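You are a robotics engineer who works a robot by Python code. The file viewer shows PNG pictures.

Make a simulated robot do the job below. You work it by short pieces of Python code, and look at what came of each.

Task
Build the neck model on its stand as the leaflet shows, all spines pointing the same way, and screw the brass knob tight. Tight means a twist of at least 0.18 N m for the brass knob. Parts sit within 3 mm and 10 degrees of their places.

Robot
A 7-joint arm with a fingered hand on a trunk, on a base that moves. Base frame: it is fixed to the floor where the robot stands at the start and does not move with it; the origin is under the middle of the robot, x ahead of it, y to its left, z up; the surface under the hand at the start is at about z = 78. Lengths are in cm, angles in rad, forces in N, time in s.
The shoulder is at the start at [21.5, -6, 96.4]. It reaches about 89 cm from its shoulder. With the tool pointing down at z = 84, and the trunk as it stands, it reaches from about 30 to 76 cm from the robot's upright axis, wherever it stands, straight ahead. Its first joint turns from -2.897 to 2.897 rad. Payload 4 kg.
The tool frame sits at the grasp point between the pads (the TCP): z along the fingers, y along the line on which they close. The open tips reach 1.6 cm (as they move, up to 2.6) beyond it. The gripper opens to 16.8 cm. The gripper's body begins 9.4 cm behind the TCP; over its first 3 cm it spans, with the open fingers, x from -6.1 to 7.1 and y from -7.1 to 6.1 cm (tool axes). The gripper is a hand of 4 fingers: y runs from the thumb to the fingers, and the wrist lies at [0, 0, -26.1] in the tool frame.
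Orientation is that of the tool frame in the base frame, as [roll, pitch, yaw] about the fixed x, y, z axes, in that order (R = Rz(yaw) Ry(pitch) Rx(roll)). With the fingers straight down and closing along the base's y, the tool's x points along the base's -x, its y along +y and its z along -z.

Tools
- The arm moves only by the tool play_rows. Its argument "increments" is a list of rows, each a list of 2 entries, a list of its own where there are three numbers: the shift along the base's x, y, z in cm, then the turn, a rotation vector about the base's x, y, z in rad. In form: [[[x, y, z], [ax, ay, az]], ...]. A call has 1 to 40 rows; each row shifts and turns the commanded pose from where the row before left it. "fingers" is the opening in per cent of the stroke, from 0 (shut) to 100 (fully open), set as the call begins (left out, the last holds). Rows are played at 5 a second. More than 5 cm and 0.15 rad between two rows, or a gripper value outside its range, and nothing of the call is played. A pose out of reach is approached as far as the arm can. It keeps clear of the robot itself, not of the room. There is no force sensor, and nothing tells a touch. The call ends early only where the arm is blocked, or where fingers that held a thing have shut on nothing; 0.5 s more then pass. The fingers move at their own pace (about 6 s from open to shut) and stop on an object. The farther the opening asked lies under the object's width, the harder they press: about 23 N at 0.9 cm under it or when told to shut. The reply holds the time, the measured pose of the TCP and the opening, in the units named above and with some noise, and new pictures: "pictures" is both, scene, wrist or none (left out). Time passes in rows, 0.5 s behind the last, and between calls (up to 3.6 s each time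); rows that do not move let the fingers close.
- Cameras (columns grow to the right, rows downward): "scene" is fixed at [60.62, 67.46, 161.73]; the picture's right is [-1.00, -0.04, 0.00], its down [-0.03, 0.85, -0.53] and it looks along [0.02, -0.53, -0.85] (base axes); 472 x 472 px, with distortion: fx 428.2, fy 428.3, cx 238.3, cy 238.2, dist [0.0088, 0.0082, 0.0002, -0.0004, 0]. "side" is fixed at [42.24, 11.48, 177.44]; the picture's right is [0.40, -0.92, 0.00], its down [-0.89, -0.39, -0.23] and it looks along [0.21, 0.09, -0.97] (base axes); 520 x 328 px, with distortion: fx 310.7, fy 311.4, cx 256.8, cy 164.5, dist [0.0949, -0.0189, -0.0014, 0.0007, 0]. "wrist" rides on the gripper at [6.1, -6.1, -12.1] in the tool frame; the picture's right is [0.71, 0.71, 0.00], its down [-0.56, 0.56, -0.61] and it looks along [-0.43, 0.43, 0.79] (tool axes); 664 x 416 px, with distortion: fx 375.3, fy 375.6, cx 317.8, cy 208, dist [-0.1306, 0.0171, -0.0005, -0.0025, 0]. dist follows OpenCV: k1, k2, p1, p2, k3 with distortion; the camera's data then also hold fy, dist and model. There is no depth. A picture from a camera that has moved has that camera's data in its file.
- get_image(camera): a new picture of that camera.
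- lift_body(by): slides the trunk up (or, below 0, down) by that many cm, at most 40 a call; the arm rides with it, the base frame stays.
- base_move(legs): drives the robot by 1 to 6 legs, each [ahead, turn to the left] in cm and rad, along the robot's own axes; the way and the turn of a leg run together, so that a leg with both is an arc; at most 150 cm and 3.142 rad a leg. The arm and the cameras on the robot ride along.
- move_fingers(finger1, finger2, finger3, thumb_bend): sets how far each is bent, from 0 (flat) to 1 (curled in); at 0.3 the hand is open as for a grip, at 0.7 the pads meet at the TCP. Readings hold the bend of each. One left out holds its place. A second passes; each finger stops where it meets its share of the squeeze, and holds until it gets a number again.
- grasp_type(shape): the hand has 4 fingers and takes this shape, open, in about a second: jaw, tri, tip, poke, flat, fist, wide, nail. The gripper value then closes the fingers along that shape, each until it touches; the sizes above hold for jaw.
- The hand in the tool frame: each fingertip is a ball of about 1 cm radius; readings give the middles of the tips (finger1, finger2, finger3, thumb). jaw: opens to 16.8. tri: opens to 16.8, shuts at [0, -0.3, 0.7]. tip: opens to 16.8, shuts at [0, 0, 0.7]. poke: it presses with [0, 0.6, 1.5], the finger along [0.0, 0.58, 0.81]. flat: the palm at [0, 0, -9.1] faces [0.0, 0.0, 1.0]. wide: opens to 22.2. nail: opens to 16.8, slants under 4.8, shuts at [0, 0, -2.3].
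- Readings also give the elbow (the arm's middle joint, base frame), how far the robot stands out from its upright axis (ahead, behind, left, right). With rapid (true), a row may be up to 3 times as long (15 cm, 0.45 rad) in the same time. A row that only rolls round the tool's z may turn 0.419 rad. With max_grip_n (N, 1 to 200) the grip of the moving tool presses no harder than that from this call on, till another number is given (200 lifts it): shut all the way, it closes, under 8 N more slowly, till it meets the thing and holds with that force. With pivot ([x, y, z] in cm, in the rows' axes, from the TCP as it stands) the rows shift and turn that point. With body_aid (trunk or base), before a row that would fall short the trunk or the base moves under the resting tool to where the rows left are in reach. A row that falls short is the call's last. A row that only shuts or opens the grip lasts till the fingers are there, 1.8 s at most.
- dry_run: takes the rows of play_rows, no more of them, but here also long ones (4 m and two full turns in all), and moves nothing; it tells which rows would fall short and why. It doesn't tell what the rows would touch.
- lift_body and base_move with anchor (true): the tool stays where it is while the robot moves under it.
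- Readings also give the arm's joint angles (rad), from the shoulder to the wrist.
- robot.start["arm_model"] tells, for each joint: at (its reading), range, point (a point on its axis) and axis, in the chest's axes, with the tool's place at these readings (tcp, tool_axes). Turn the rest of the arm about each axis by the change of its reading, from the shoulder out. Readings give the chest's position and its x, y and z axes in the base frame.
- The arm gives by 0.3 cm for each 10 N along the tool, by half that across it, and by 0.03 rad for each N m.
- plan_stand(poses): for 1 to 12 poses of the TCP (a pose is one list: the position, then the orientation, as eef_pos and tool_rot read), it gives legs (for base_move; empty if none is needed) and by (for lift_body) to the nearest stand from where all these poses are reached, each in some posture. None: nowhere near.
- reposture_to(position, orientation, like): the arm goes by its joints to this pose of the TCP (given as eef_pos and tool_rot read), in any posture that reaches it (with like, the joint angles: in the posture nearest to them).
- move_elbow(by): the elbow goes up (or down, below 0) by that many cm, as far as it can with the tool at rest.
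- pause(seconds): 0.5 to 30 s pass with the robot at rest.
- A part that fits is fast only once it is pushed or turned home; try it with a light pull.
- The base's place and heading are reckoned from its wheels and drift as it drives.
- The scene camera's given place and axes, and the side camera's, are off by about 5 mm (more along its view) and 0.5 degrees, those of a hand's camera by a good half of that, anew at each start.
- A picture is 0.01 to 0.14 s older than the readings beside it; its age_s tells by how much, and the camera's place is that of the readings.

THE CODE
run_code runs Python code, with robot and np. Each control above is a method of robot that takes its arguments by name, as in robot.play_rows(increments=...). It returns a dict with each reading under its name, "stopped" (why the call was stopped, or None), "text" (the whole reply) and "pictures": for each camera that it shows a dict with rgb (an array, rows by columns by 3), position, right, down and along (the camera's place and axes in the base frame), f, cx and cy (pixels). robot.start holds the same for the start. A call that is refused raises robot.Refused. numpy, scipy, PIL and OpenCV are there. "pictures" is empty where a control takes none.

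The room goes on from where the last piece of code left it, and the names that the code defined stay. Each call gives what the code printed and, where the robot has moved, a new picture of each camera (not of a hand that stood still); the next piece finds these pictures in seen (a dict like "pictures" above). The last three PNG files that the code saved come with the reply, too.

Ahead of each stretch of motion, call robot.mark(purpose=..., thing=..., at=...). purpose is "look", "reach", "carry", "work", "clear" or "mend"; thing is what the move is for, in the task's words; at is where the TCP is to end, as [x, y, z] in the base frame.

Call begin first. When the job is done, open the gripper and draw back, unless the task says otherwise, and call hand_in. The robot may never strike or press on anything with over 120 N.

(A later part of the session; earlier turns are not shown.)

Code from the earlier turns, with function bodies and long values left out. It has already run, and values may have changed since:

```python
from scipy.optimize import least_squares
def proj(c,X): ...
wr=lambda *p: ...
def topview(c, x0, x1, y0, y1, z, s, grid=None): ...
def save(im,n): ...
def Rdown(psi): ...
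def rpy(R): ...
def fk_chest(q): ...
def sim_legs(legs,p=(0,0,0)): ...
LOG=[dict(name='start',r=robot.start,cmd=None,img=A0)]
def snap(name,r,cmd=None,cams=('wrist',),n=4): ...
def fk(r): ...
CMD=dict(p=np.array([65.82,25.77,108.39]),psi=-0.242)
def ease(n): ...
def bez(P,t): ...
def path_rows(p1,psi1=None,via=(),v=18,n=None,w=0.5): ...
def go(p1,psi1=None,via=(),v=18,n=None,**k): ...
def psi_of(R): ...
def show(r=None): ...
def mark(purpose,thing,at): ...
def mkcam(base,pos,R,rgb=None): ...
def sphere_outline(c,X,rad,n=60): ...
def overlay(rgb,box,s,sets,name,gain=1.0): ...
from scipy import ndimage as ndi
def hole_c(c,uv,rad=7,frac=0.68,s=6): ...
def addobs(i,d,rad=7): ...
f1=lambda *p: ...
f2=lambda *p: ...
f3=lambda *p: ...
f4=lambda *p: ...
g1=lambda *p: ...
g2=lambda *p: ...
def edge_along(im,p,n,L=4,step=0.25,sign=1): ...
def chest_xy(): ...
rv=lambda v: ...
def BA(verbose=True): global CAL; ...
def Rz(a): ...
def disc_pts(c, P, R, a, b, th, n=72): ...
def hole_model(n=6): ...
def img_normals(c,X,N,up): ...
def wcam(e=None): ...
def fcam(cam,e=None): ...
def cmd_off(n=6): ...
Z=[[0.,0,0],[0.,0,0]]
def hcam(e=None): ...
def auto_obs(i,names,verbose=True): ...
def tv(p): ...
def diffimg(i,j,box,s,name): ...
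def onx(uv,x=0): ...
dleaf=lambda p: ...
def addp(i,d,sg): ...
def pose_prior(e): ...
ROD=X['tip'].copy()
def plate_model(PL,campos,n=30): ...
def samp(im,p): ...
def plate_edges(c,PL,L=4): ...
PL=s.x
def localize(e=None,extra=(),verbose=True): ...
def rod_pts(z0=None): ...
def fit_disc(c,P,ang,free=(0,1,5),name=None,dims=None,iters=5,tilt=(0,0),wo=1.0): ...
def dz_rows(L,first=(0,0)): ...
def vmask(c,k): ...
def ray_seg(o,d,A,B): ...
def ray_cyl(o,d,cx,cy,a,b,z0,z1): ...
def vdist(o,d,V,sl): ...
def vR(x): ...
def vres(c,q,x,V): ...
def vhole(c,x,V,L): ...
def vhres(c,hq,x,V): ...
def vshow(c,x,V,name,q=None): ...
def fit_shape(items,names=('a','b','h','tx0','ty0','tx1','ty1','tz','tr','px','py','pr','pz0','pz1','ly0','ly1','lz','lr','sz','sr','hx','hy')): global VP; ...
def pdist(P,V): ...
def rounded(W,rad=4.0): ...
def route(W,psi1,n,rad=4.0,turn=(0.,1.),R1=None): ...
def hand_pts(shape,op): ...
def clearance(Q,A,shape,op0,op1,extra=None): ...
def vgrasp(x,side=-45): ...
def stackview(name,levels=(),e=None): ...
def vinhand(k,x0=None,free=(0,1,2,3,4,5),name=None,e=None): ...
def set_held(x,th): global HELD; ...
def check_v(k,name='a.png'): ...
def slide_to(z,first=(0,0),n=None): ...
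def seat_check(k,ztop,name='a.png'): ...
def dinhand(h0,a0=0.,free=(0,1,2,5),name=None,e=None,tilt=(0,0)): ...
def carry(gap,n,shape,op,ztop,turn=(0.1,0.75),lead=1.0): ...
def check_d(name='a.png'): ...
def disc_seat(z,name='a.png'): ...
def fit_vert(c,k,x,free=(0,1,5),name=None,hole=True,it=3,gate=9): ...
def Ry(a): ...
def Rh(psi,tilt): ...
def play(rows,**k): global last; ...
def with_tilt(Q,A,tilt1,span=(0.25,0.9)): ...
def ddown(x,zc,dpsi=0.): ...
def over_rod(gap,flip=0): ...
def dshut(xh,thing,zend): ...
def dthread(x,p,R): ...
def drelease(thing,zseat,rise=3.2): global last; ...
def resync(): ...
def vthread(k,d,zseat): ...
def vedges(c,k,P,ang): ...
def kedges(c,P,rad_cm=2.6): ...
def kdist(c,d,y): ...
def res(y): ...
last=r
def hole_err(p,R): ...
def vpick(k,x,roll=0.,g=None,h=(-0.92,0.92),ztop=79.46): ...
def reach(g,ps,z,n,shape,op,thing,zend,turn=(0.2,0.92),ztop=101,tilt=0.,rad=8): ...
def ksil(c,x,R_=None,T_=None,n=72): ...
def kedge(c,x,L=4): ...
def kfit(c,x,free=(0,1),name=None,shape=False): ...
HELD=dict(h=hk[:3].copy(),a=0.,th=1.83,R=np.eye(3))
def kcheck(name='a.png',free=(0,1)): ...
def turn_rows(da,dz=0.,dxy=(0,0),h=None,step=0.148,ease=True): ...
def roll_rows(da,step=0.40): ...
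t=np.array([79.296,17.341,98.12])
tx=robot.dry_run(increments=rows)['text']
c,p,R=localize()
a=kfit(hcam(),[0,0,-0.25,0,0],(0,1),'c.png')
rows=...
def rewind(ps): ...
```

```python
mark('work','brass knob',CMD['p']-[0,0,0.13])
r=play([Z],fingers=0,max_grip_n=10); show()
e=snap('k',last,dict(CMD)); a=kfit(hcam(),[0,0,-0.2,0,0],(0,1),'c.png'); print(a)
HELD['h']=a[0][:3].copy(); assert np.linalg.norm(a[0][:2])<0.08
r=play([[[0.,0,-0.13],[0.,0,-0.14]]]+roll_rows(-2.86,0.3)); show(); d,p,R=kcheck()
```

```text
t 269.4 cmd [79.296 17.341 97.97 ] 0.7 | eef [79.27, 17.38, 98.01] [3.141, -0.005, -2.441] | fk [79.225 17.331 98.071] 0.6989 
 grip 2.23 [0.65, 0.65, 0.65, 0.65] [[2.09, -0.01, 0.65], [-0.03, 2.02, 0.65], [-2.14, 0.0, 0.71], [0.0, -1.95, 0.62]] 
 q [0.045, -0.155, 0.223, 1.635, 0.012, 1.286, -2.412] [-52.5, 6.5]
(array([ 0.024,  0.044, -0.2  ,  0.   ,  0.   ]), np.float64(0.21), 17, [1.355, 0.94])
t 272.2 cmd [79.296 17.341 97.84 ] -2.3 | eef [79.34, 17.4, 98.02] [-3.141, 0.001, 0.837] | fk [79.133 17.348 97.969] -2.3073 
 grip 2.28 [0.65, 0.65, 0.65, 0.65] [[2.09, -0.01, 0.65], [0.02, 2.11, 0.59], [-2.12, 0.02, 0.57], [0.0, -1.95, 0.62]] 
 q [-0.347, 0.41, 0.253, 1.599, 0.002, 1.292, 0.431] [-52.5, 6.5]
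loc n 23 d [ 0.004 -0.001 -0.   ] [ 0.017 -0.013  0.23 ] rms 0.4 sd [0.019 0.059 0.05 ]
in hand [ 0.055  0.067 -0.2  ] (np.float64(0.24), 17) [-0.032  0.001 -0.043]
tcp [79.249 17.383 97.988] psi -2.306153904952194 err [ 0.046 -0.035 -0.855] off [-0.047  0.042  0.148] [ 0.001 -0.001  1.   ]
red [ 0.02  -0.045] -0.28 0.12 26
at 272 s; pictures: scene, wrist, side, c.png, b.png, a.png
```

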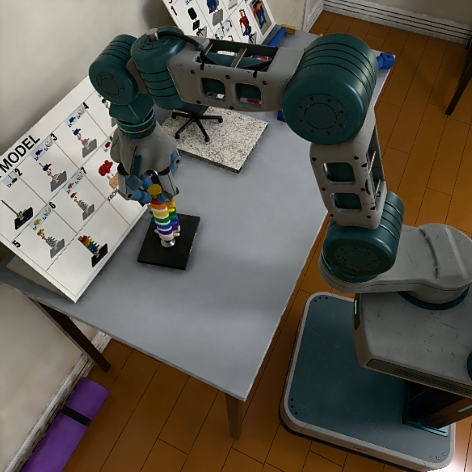

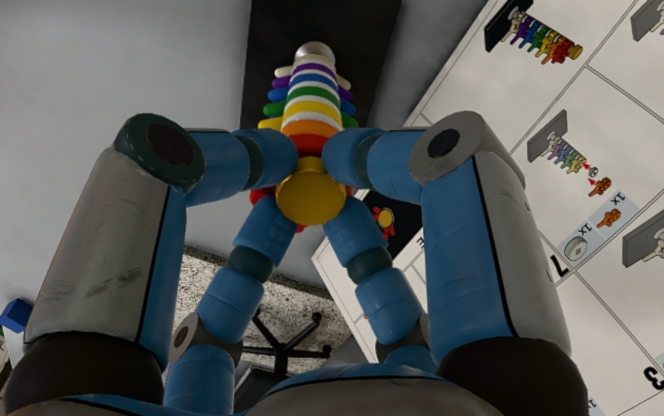

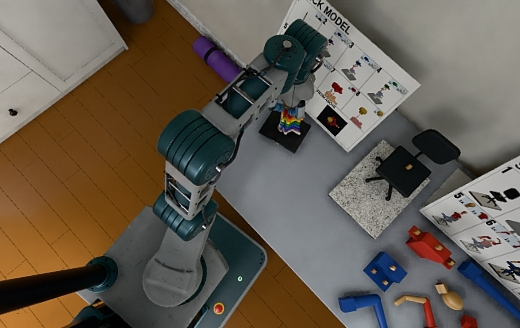

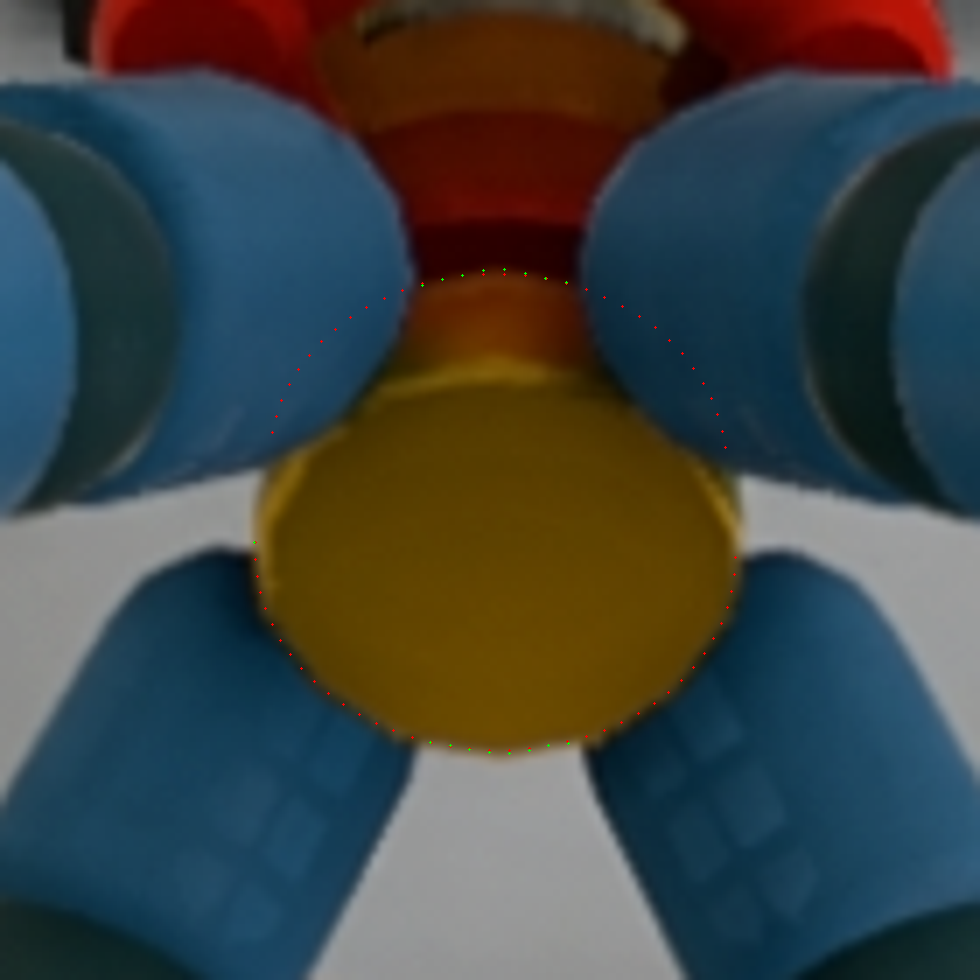

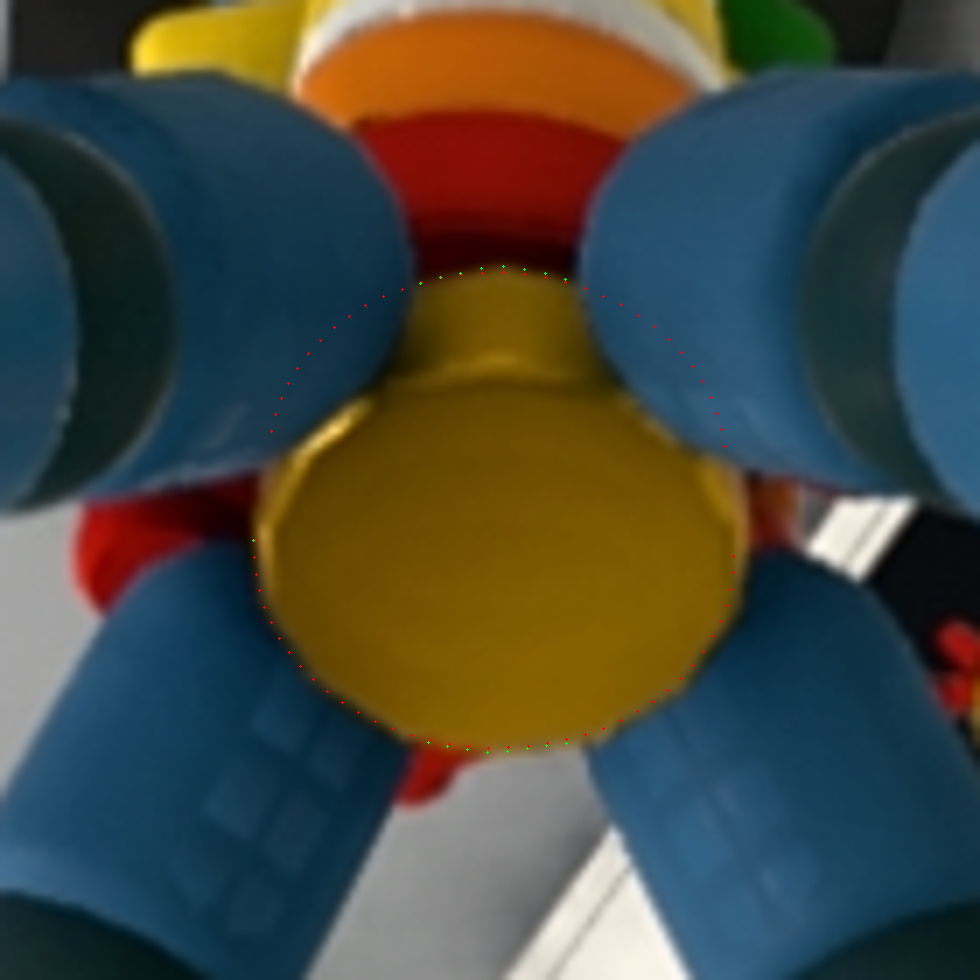

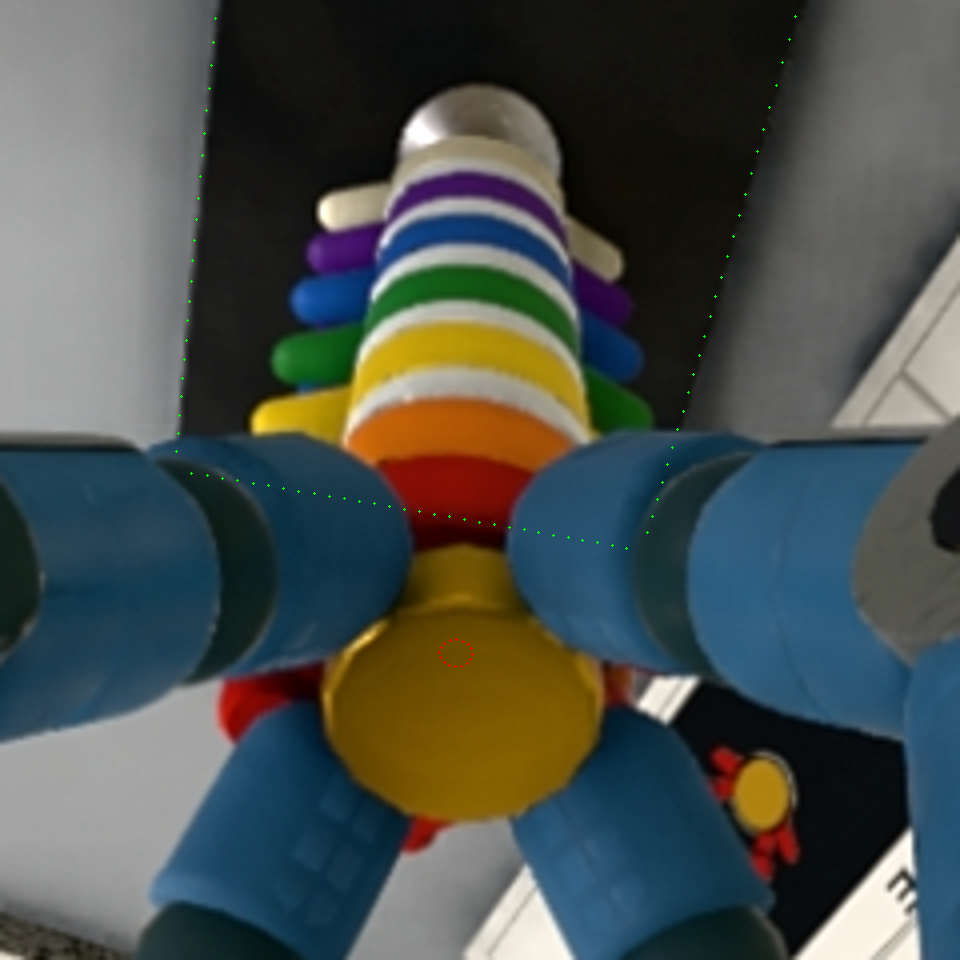

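```python
def kphase(e,N=14,h=(0.02,0.03,-0.2),plot=False):
    c=hcam(e); x=kfit(c,np.r_[h,0,0],(0,1))[0]
    P,Tn,t=ksil(c,x,n=252); u=proj(c,P); v=proj(c,P+0.01*Tn)-u; n=np.c_[v[:,1],-v[:,0]]; n/=np.linalg.norm(n,axis=1)[:,None]; n*=np.sign(((u-u.mean(0))*n).sum(1))[:,None]
    q,g=edge_along(c['f32'],u,n,2.5); r_=((q-u)*n).sum(1); td=(np.degrees(t)+90)%360-90
    out=[]; z=0
    for lo,hi in((-21,21),(92,268)):
        m=(td>lo)&(td<hi); o=np.argsort(td[m]); a=np.radians(td[m][o]); y=r_[m][o]; y=y-ndi.uniform_filter1d(y,18,mode='reflect'); y=np.clip(y,-.6,.6)
        z+=(y*np.exp(1j*N*a)).sum(); out.append(len(a))
    return np.round(np.degrees(np.angle(z))/N,2),np.round(2*abs(z)/sum(out),3)
def stand_ang(e,cam='scene'):
    c=fcam(cam,e) if cam!='wrist' else wcam(e); y=np.zeros(3)
    P,_,_=plate_model(PL,c['position']); q,n,ok=plate_edges(c,PL,3 if cam!='wrist' else 8)
    f=lambda y:((proj(c,(P-ROD)@Rz(y[2]).T+ROD+[y[0],y[1],0])-q)*n).sum(1)[ok]
    s=least_squares(lambda y:np.r_[f(y),y[:2]*3],y,loss='soft_l1',f_scale=0.4); return s.x[:2].round(2),np.degrees(s.x[2]).round(2),int(ok.sum()),np.std(s.fun).round(2)
for N in (12,13,14,15,16): print(N,[kphase(LOG[i],N)[1] for i in (-6,-3,-2,-1)])
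for e_ in LOG[-12:]:
    yaw=e_['r']['tool_rot'][2]+np.pi; w=lambda a:round((a-e_['cmd']['psi']+np.pi)%(2*np.pi)-np.pi,4)
    print(round(e_['cmd']['psi'],2),e_['r']['grip_width'],kphase(e_),'lag',w(yaw),w(psi_of(pose_prior(e_)[1])),stand_ang(e_) if 'scene' in e_['img'] else None,stand_ang(e_,'wrist'))
```

```text
12 [np.float64(0.049), np.float64(0.079), np.float64(0.03), np.float64(0.086)]
13 [np.float64(0.129), np.float64(0.119), np.float64(0.125), np.float64(0.131)]
14 [np.float64(0.349), np.float64(0.259), np.float64(0.23), np.float64(0.244)]
15 [np.float64(0.123), np.float64(0.083), np.float64(0.191), np.float64(0.16)]
16 [np.float64(0.015), np.float64(0.04), np.float64(0.045), np.float64(0.03)]
1.3 2.24 (np.float64(-5.89), np.float64(0.251)) lag 0.0006 -0.0006 (array([ 0.03, -0.01]), np.float64(-0.09), 37, np.float64(0.13)) (array([0.27, 0.02]), np.float64(-1.85), 40, np.float64(1.25))
1.3 2.24 (np.float64(-4.76), np.float64(0.302)) lag 0.0006 0.0003 (array([ 0.03, -0.01]), np.float64(-0.07), 37, np.float64(0.13)) (array([0.32, 0.03]), np.float64(-0.78), 39, np.float64(1.12))
1.3 2.24 (np.float64(-5.08), np.float64(0.303)) lag 0.0006 0.0002 (array([ 0.03, -0.01]), np.float64(-0.07), 37, np.float64(0.13)) (array([0.21, 0.03]), np.float64(-0.68), 36, np.float64(1.0))
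1.3 2.23 (np.float64(-5.44), np.float64(0.313)) lag 0.0006 0.0001 (array([ 0.03, -0.01]), np.float64(-0.06), 37, np.float64(0.13)) (array([0.13, 0.05]), np.float64(-0.27), 33, np.float64(1.35))
-1.6 2.32 (np.float64(-3.79), np.float64(0.225)) lag 0.0044 0.0031 (array([ 0.03, -0.01]), np.float64(-0.08), 37, np.float64(0.13)) (array([0.11, 0.04]), np.float64(0.31), 37, np.float64(0.16))
-4.98 2.28 (np.float64(-5.08), np.float64(0.32)) lag -0.0014 -0.001 (array([ 0.03, -0.01]), np.float64(-0.11), 37, np.float64(0.13)) (array([0.22, 0.02]), np.float64(-0.54), 35, np.float64(1.3))
0.7 3.75 (np.float64(5.96), np.float64(0.349)) lag 0.0036 0.002 (array([ 0.03, -0.01]), np.float64(-0.11), 37, np.float64(0.13)) (array([-0.03,  0.  ]), np.float64(-0.16), 19, np.float64(1.38))
0.7 2.54 (np.float64(6.35), np.float64(0.22)) lag -0.0034 -0.0044 None (array([-0.01,  0.  ]), np.float64(-0.3), 20, np.float64(1.43))
-4.3 2.54 (np.float64(6.05), np.float64(0.178)) lag -0.0036 -0.0044 (array([ 0.03, -0.01]), np.float64(-0.11), 37, np.float64(0.13)) (array([-0.  ,  0.09]), np.float64(0.04), 54, np.float64(0.41))
0.7 3.66 (np.float64(0.63), np.float64(0.259)) lag 0.0006 0.0011 (array([ 0.03, -0.01]), np.float64(-0.1), 37, np.float64(0.13)) (array([ 0.01, -0.  ]), np.float64(0.08), 18, np.float64(0.09))
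0.7 2.23 (np.float64(2.32), np.float64(0.23)) lag 0.0006 -0.0008 None (array([ 0.01, -0.  ]), np.float64(-0.34), 19, np.float64(0.16))
-2.3 2.28 (np.float64(1.46), np.float64(0.244)) lag -0.0046 -0.0064 (array([ 0.03, -0.01]), np.float64(-0.09), 37, np.float64(0.13)) (array([-0.,  0.]), np.float64(-0.15), 23, np.float64(0.17))
at 272 s; pictures: none, as the robot has not moved
```

```python
def kstate():
    e_=LOG[-1]; w=lambda a:round((a-e_['cmd']['psi']+np.pi)%(2*np.pi)-np.pi,4)
    s=stand_ang(e_); ph=kphase(e_); lag=w(psi_of(pose_prior(e_)[1]))
    print('psi',round(e_['cmd']['psi'],2),'grip',e_['r']['grip_width'],'phase',ph,'lag',lag,'stand',s); return ph[0],lag,s[1]
r=play(roll_rows(-2.0,0.3),max_grip_n=5); show(); d,p,R=kcheck(); kstate()
```

```text
t 274.2 cmd [79.296 17.341 97.84 ] -4.3 | eef [79.36, 17.41, 98.08] [-3.139, -0.001, -1.165] | fk [79.217 17.469 98.019] 1.9785 
 grip 2.24 [0.65, 0.64, 0.65, 0.65] [[2.09, -0.01, 0.65], [-0.06, 2.24, 0.73], [-2.18, 0.01, 0.7], [0.0, -1.95, 0.62]] 
 q [-0.545, 0.677, 0.314, 1.513, -0.002, 1.311, 2.363] [-52.5, 6.5]
loc n 53 d [-0.056 -0.064 -0.11 ] [-0.169  0.121  0.063] rms 0.22 sd [0.035 0.016 0.025]
in hand [-0.002  0.072 -0.2  ] (np.float64(0.22), 19) [-0.062  0.017 -0.08 ]
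tcp [79.279 17.371 97.963] psi 1.977278864880764 err [ 0.019  0.003 -0.88 ] off [-0.017  0.03   0.123] [-0.002 -0.003  1.   ]
red [-0.018 -0.066] 0.17 0.25 25
psi -4.3 grip 2.24 phase (np.float64(-0.28), np.float64(0.212)) lag -0.006 stand (array([ 0.03, -0.  ]), np.float64(-0.08), 37, np.float64(0.13))
at 274 s; pictures: scene, wrist, side, b.png, a.png
```

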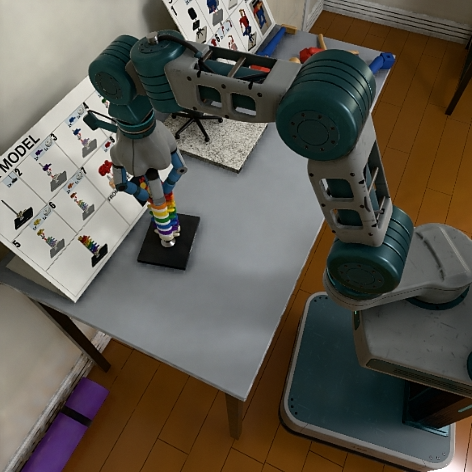

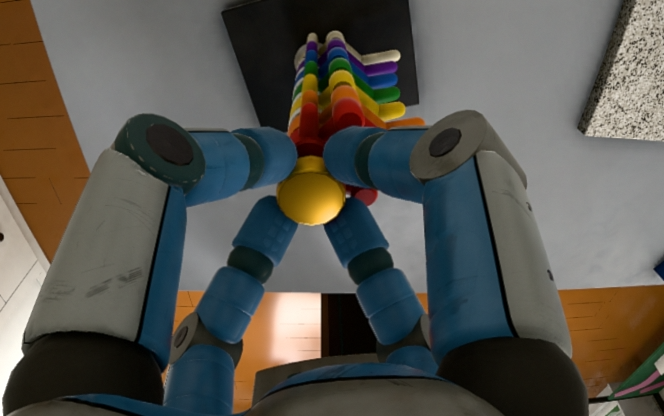

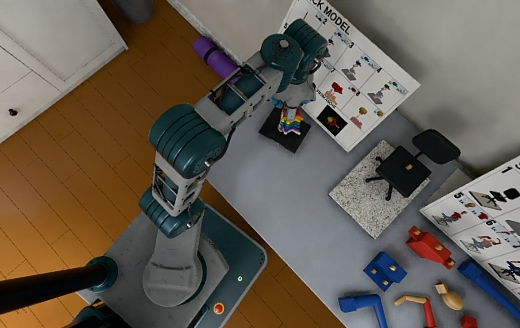

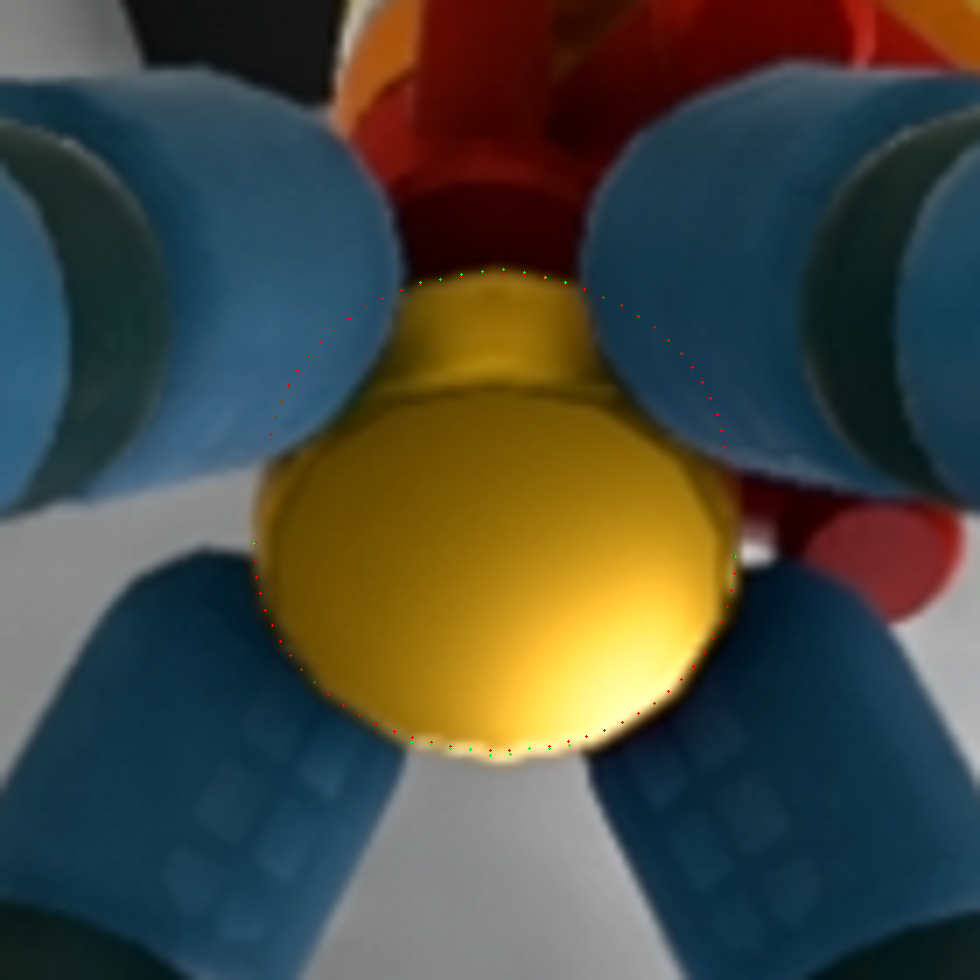

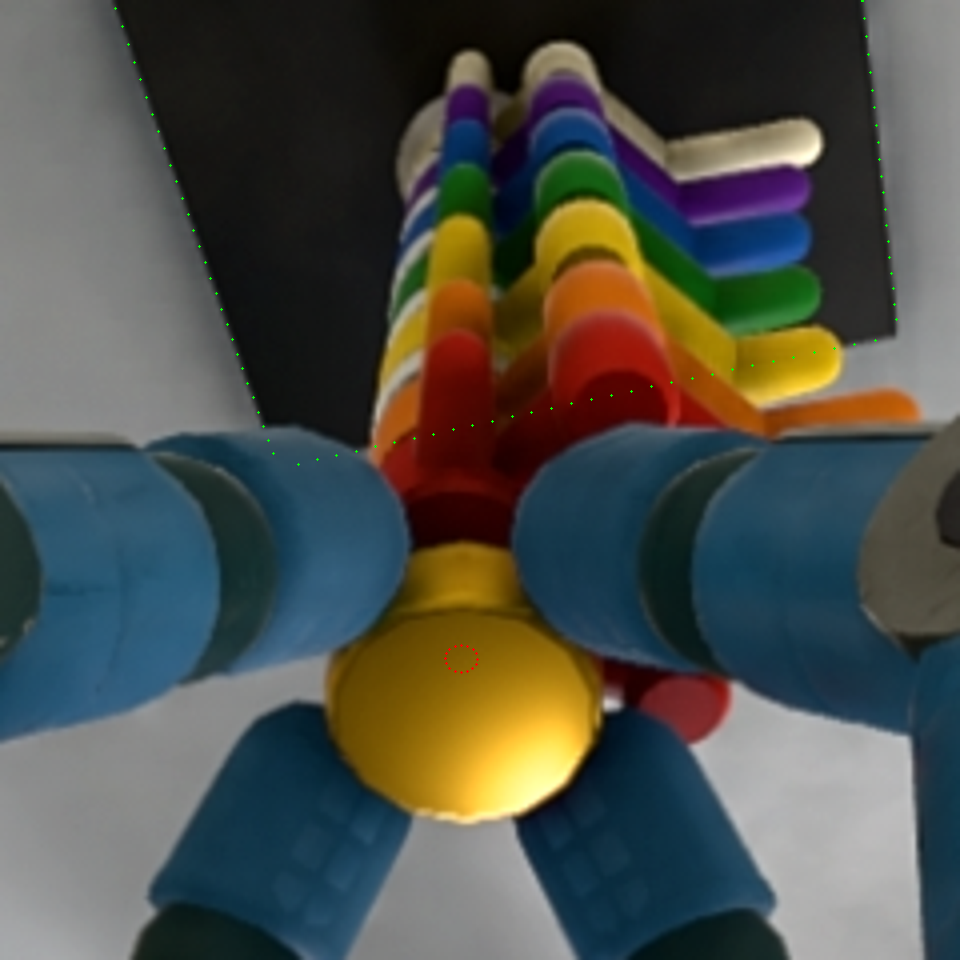

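```python
rewind(0.7); kstate()
mark('work','brass knob',CMD['p']-[0,0,0.08])
r=play([Z],fingers=0,max_grip_n=5); show()
e=snap('k',last,dict(CMD),('wrist','scene')); a=kfit(hcam(),[0,0,-0.17,0,0],(0,1),'c.png'); print(a); ph0=kstate()[0]
HELD['h']=a[0][:3].copy(); assert np.linalg.norm(a[0][:2])<0.1 and r['grip_width']<2.8
r=play([[[0.,0,-0.08],[0.,0,-0.14]]]+roll_rows(-1.76,0.3)); show(); d,p,R=kcheck(); kstate()
```

```text
t 278.2 cmd [79.296 17.341 97.84 ] 0.7 | eef [79.36, 17.39, 98.04] [3.141, -0.005, -2.442] | fk [79.25  17.341 98.04 ] 0.6999 
 grip 3.69 [0.61, 0.61, 0.61, 0.61] [[2.88, 0.08, 0.55], [0.01, 2.76, 0.72], [-2.83, 0.06, 0.68], [0.02, -2.88, 0.74]] 
 q [0.037, -0.143, 0.223, 1.637, 0.009, 1.283, -2.414] [-52.5, 6.5]
loc n 18 d [-0.001  0.     0.   ] [0.008 0.001 0.069] rms 0.28 sd [0.02  0.059 0.049]
in hand [ 0.004  0.077 -0.22 ] (np.float64(0.28), 63) [-0.05   0.027 -0.108]
tcp [79.335 17.406 98.021] psi 0.7000268429451008 err [ 0.112  0.03  -0.843] off [0.039 0.065 0.181] [-0.004  0.     1.   ]
red [0.047 0.16 ] 0.62 0.58 26
(array([79.216, 17.371, 97.961,  0.   ,  0.   ]), np.float64(0.79), 64) (array([79.277, 17.399, 97.902,  0.   ,  0.   ]), np.float64(0.31), 63)
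psi 0.7 grip 3.69 phase (np.float64(-4.3), np.float64(0.246)) lag -0.0 stand (array([ 0.03, -0.01]), np.float64(-0.08), 37, np.float64(0.13))
t 279.2 cmd [79.296 17.341 97.84 ] 0.7 | eef [79.38, 17.38, 98.01] [-3.141, -0.003, -2.442] | fk [79.26  17.362 97.919] 0.6999 
 grip 2.24 [0.64, 0.64, 0.65, 0.65] [[2.14, -0.03, 0.61], [-0.05, 2.24, 0.73], [-2.07, 0.03, 0.7], [0.08, -2.0, 0.68]] 
 q [0.037, -0.143, 0.223, 1.641, 0.009, 1.279, -2.414] [-52.5, 6.5]
(array([-0.012,  0.099, -0.17 ,  0.   ,  0.   ]), np.float64(0.22), 19, [1.355, 0.94])
psi 0.7 grip 2.24 phase (np.float64(-1.58), np.float64(0.27)) lag 0.0001 stand (array([ 0.03, -0.01]), np.float64(-0.09), 37, np.float64(0.13))
t 281.2 cmd [79.296 17.341 97.76 ] -1.2 | eef [79.23, 17.39, 97.9] [-3.141, 0.001, 1.942] | fk [79.114 17.299 97.855] -1.2015 
 grip 2.27 [0.64, 0.64, 0.65, 0.65] [[2.14, -0.03, 0.61], [-0.05, 2.24, 0.73], [-2.07, 0.03, 0.7], [0.08, -2.0, 0.68]] 
 q [-0.195, 0.195, 0.227, 1.639, 0.003, 1.279, -0.613] [-52.5, 6.5]
loc n 49 d [-0.01  -0.057 -0.012] [-0.129  0.034  0.061] rms 0.19 sd [0.026 0.015 0.024]
in hand [-0.026  0.119 -0.17 ] (np.float64(0.18), 19) [-0.08   0.072 -0.067]
tcp [79.223 17.262 97.855] psi -1.201062003994212 err [ 0.091 -0.064 -0.958] off [-0.073 -0.079  0.095] [ 0.001 -0.002  1.   ]
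red [-0.17  -0.086] -0.81 0.07 5
psi -1.2 grip 2.27 phase (np.float64(-1.13), np.float64(0.257)) lag -0.0011 stand (array([ 0.03, -0.01]), np.float64(-0.12), 37, np.float64(0.13))
at 281 s; pictures: scene, wrist, side, c.png, b.png, a.png
```

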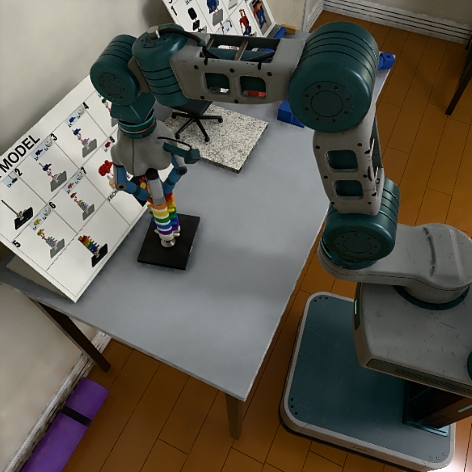

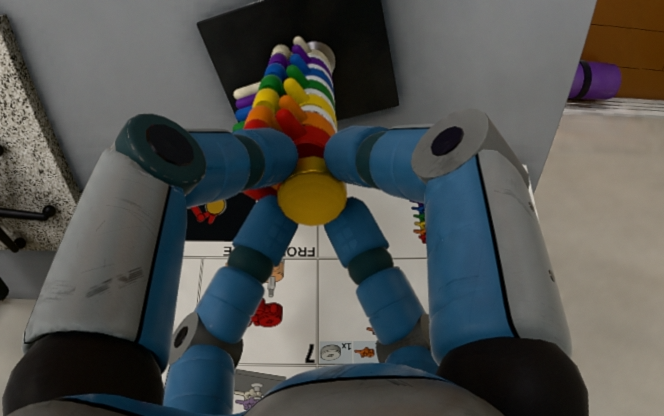

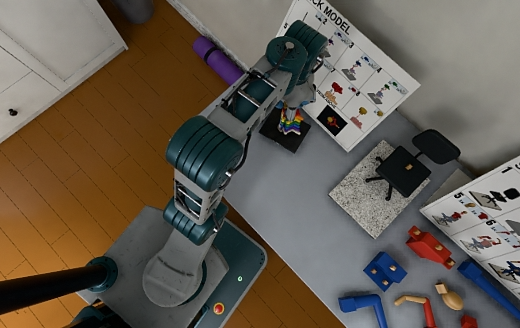

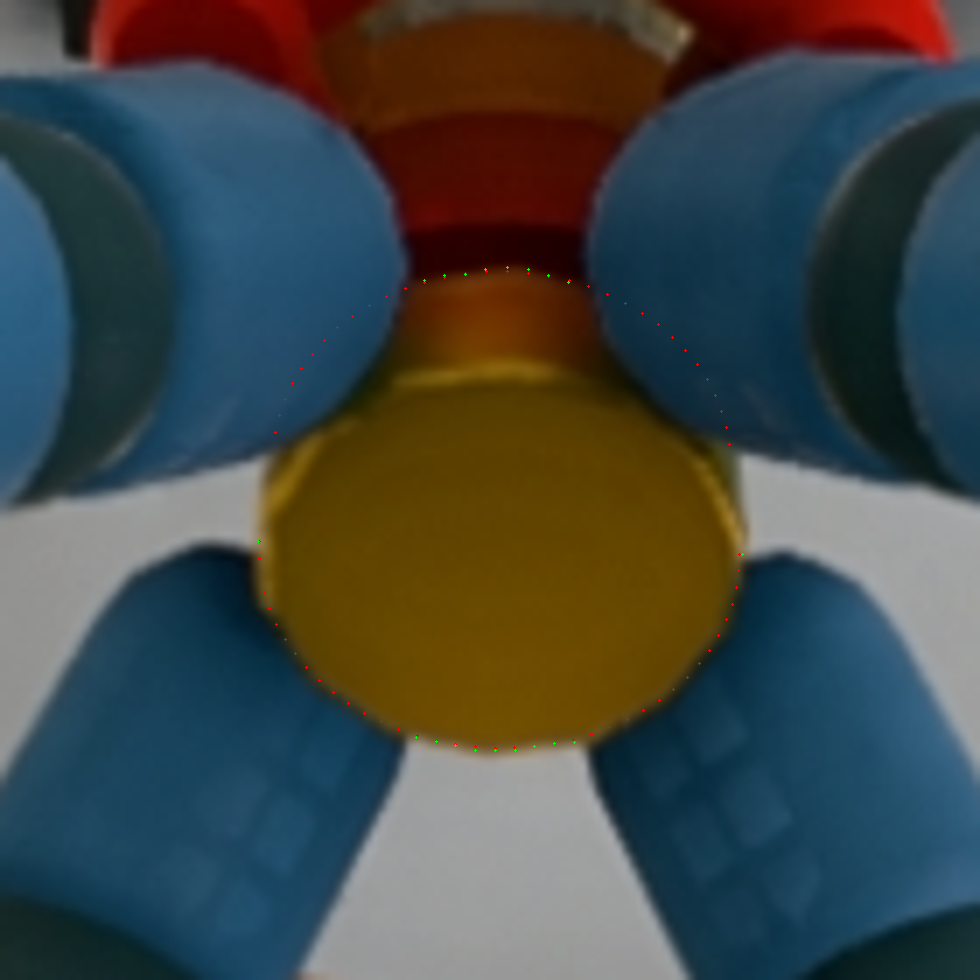

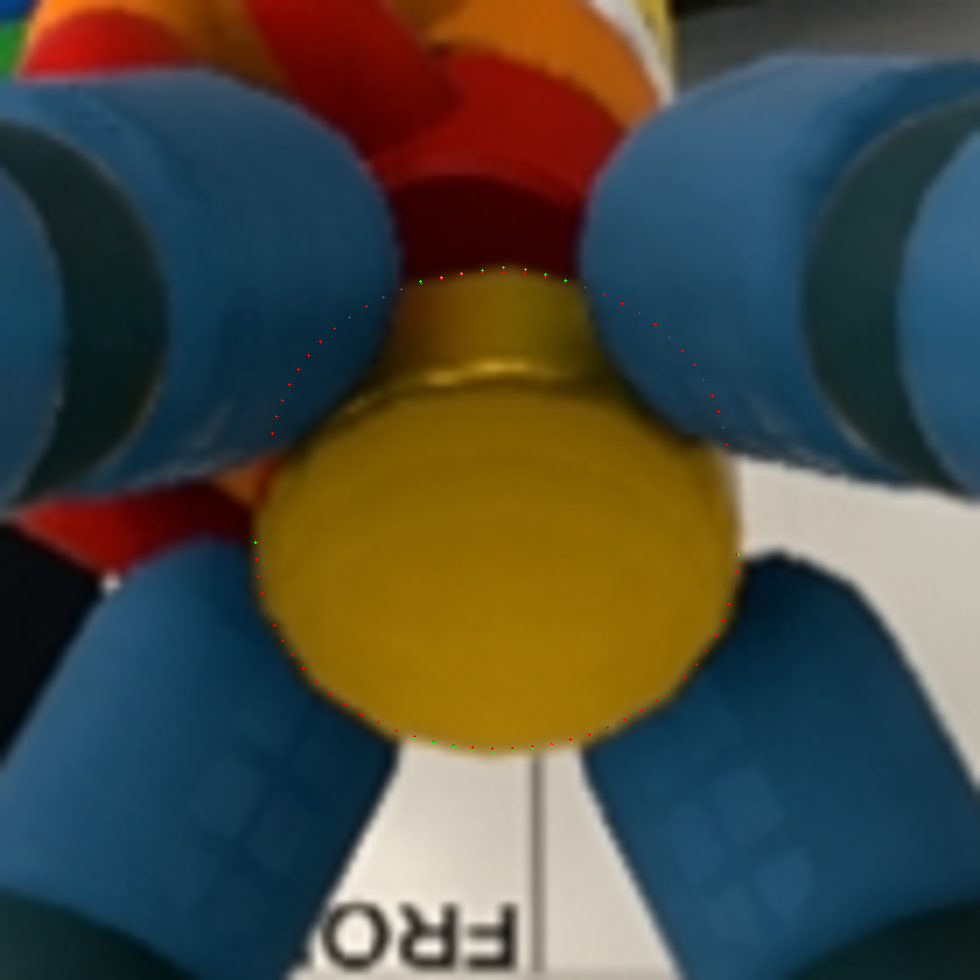

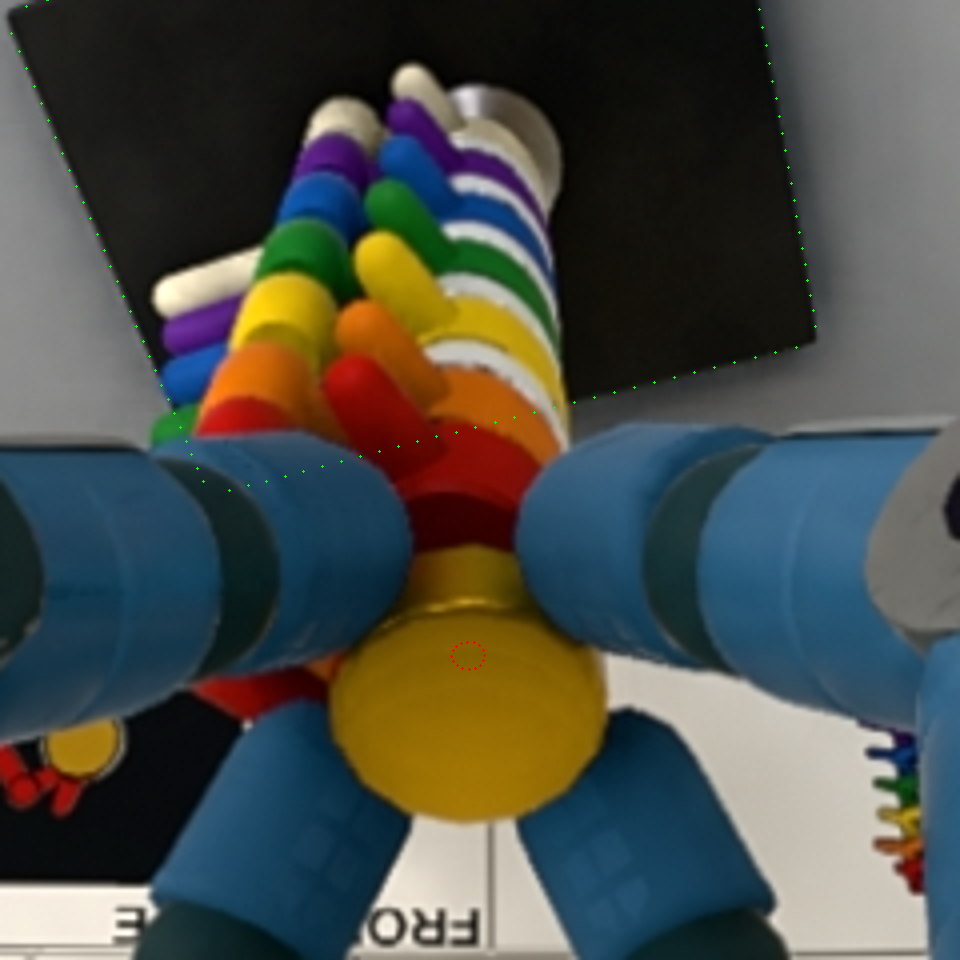

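```python
def kz(e):
    c,p,R=localize(e,verbose=False); a=kfit(c,np.r_[ROD[:2],p[2]-0.15,0,0],(0,1))[0]; o=c['position']; v=a[:3]-o
    s=((ROD[:2]-o[:2])@v[:2])/(v[:2]@v[:2]); q=o+s*v; return (q-[ROD[0],ROD[1],0]).round(3)
for e_ in LOG[-14:]: print(round(e_['cmd']['psi'],2),kz(e_))
HELD['h']=np.array([-0.05,0.09,-0.12])
r=play(turn_rows(-1.6,0.,(-0.03,0.03))); show(); d,p,R=kcheck(); kstate(); print(kz(LOG[-1]))
```

```text
1.3 [-0.037 -0.02  98.189]
1.3 [-0.017 -0.009 97.998]
-1.6 [-0.002 -0.002 98.034]
-4.98 [-0.025 -0.014 97.932]
0.7 [ 0.038 -0.004 98.053]
0.7 [ 0.056 -0.007 97.948]
-4.3 [-0.008 -0.018 97.812]
0.7 [ 0.026 -0.003 98.01 ]
0.7 [ 0.036 -0.004 97.87 ]
-2.3 [ 0.047  0.    97.893]
-4.3 [-0.012 -0.027 97.751]
0.7 [ 0.057 -0.006 97.948]
0.7 [ 0.037 -0.004 97.91 ]
-1.2 [ 0.003  0.007 97.843]
t 283.9 cmd [79.255 17.518 97.76 ] -2.8 | eef [79.11, 17.31, 97.93] [3.141, 0.0, 0.34] | fk [79.158 17.495 97.925] -2.8019 
 grip 2.28 [0.64, 0.64, 0.65, 0.65] [[2.14, -0.03, 0.61], [-0.05, 2.24, 0.73], [-2.06, -0.03, 0.56], [0.08, -2.0, 0.68]] 
 q [-0.405, 0.489, 0.265, 1.583, -0.007, 1.293, 0.913] [-52.5, 6.5]
loc n 23 d [ 0.009 -0.001 -0.027] [ 0.002 -0.039 -0.158] rms 0.39 sd [0.022 0.059 0.052]
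in hand [-0.025  0.121 -0.12 ] (np.float64(0.22), 17) [-0.077  0.089 -0.038]
tcp [79.164 17.448 97.855] psi -2.8023467315312565 err [ 0.026  0.012 -0.908] off [-0.09  -0.07   0.095] [-0.001 -0.001  1.   ]
red [-0.031 -0.057] 1.34 0.45 25
psi -2.8 grip 2.28 phase (np.float64(-1.45), np.float64(0.238)) lag -0.0022 stand (array([ 0.03, -0.01]), np.float64(-0.11), 37, np.float64(0.13))
[ 0.016 -0.008 97.759]
at 284 s; pictures: scene, wrist, side, b.png, a.png
```

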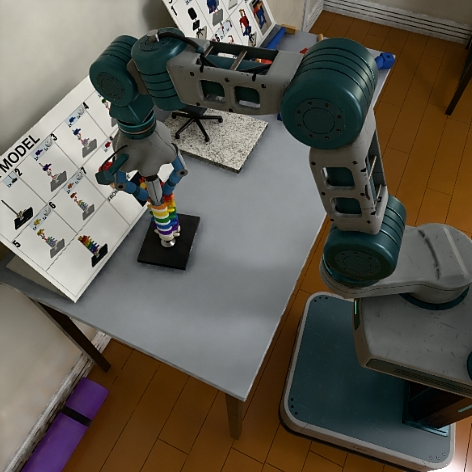

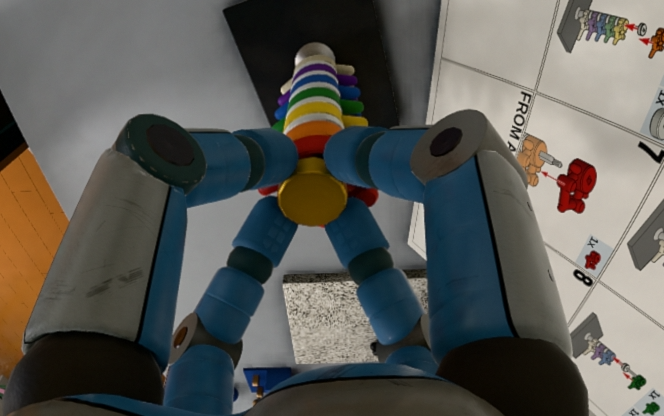

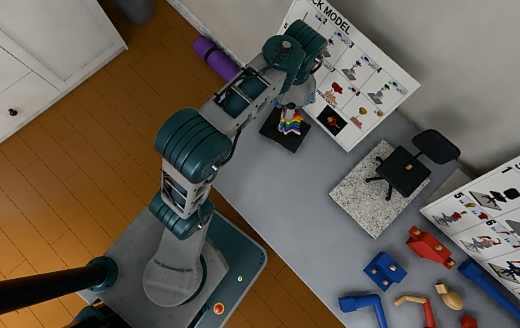

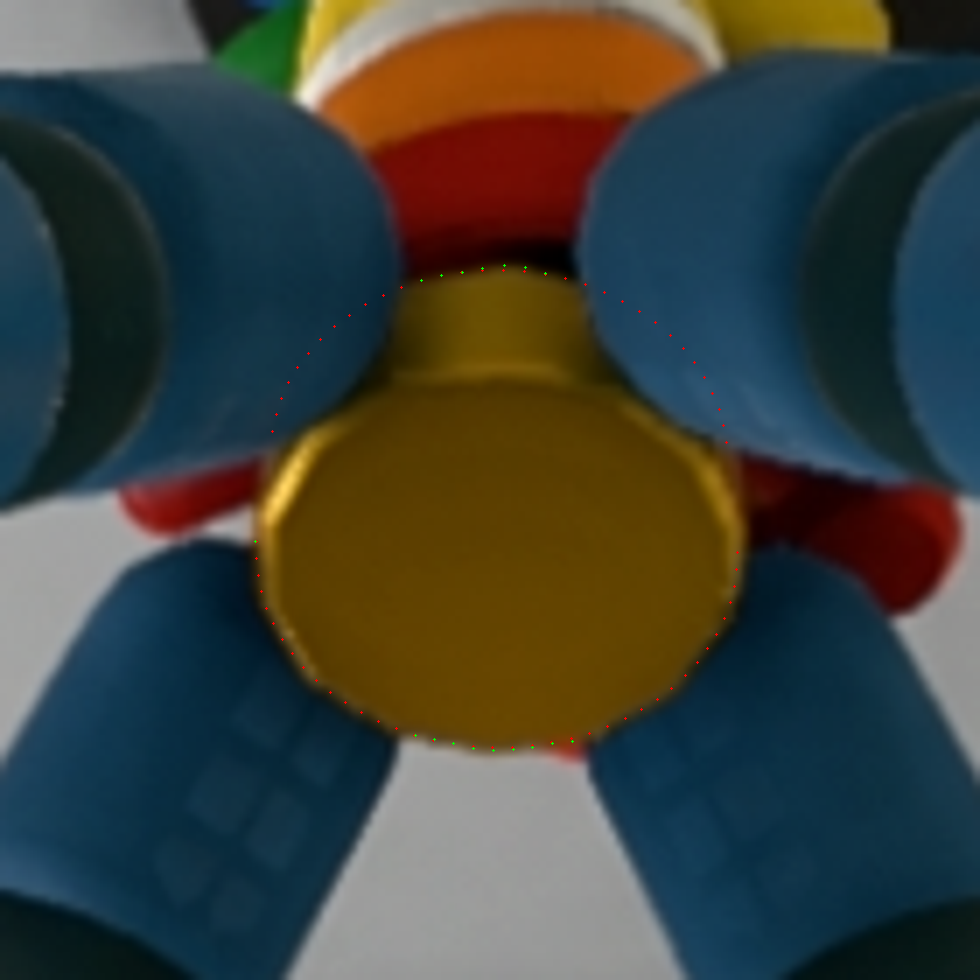

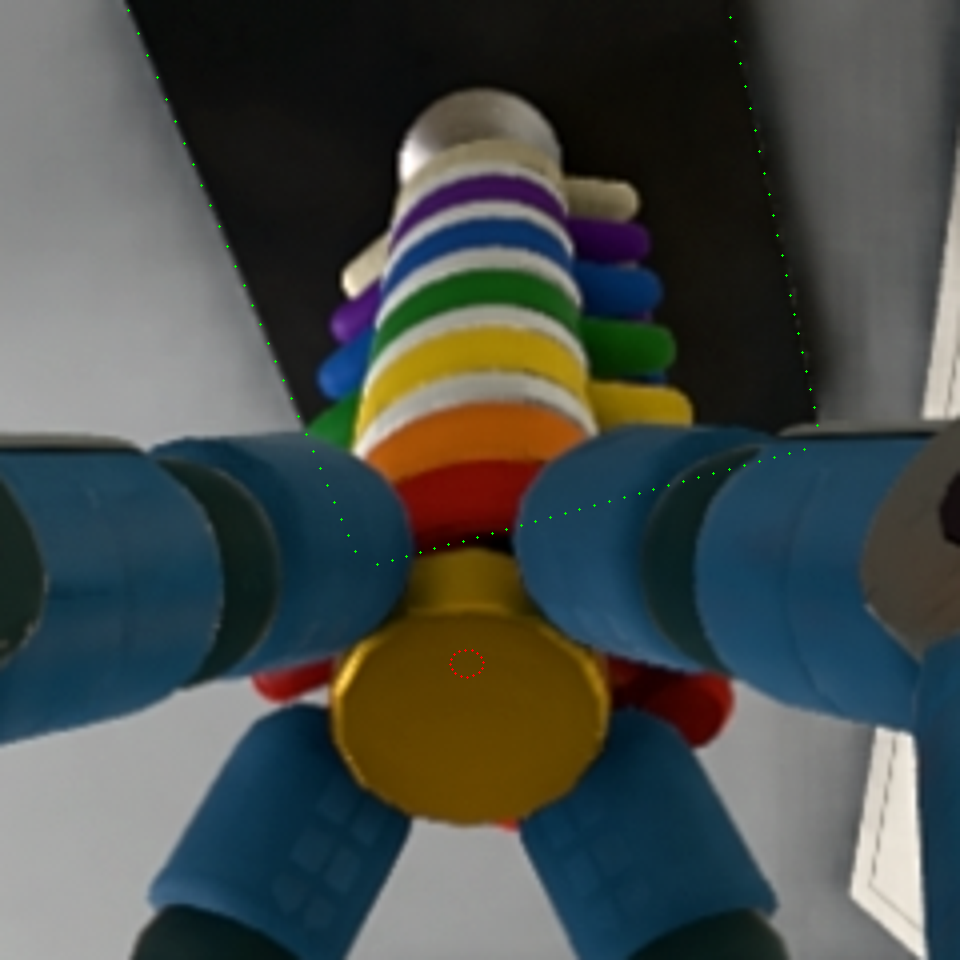

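```python
r=play(turn_rows(-1.5,0.)); show(); d,p,R=kcheck(); kstate(); print(kz(LOG[-1]))
```

```text
t 286.7 cmd [79.394 17.532 97.76 ] -4.3 | eef [79.32, 17.56, 97.93] [-3.141, -0.003, -1.164] | fk [79.321 17.587 97.91 ] 1.9809 
 grip 2.28 [0.64, 0.64, 0.65, 0.65] [[2.14, -0.03, 0.61], [-0.05, 2.24, 0.73], [-1.97, -0.03, 0.52], [0.08, -2.0, 0.68]] 
 q [-0.552, 0.677, 0.318, 1.51, 0.012, 1.309, 2.354] [-52.5, 6.5]
loc n 53 d [-0.05  -0.101 -0.049] [-0.203  0.126 -0.08 ] rms 0.18 sd [0.034 0.016 0.024]
in hand [-0.082  0.126 -0.12 ] (np.float64(0.25), 19) [-0.124  0.089 -0.037]
tcp [79.272 17.461 97.835] psi 1.978237306320764 err [-0.002  0.001 -0.928] off [-0.122 -0.071  0.075] [-0.004 -0.001  1.   ]
red [-0.052 -0.044] 0.23 0.23 25
psi -4.3 grip 2.28 phase (np.float64(-2.89), np.float64(0.228)) lag -0.0049 stand (array([ 0.03, -0.01]), np.float64(-0.09), 37, np.float64(0.13))
[-0.017 -0.042 97.726]
at 287 s; pictures: scene, wrist, side, b.png, a.png
```

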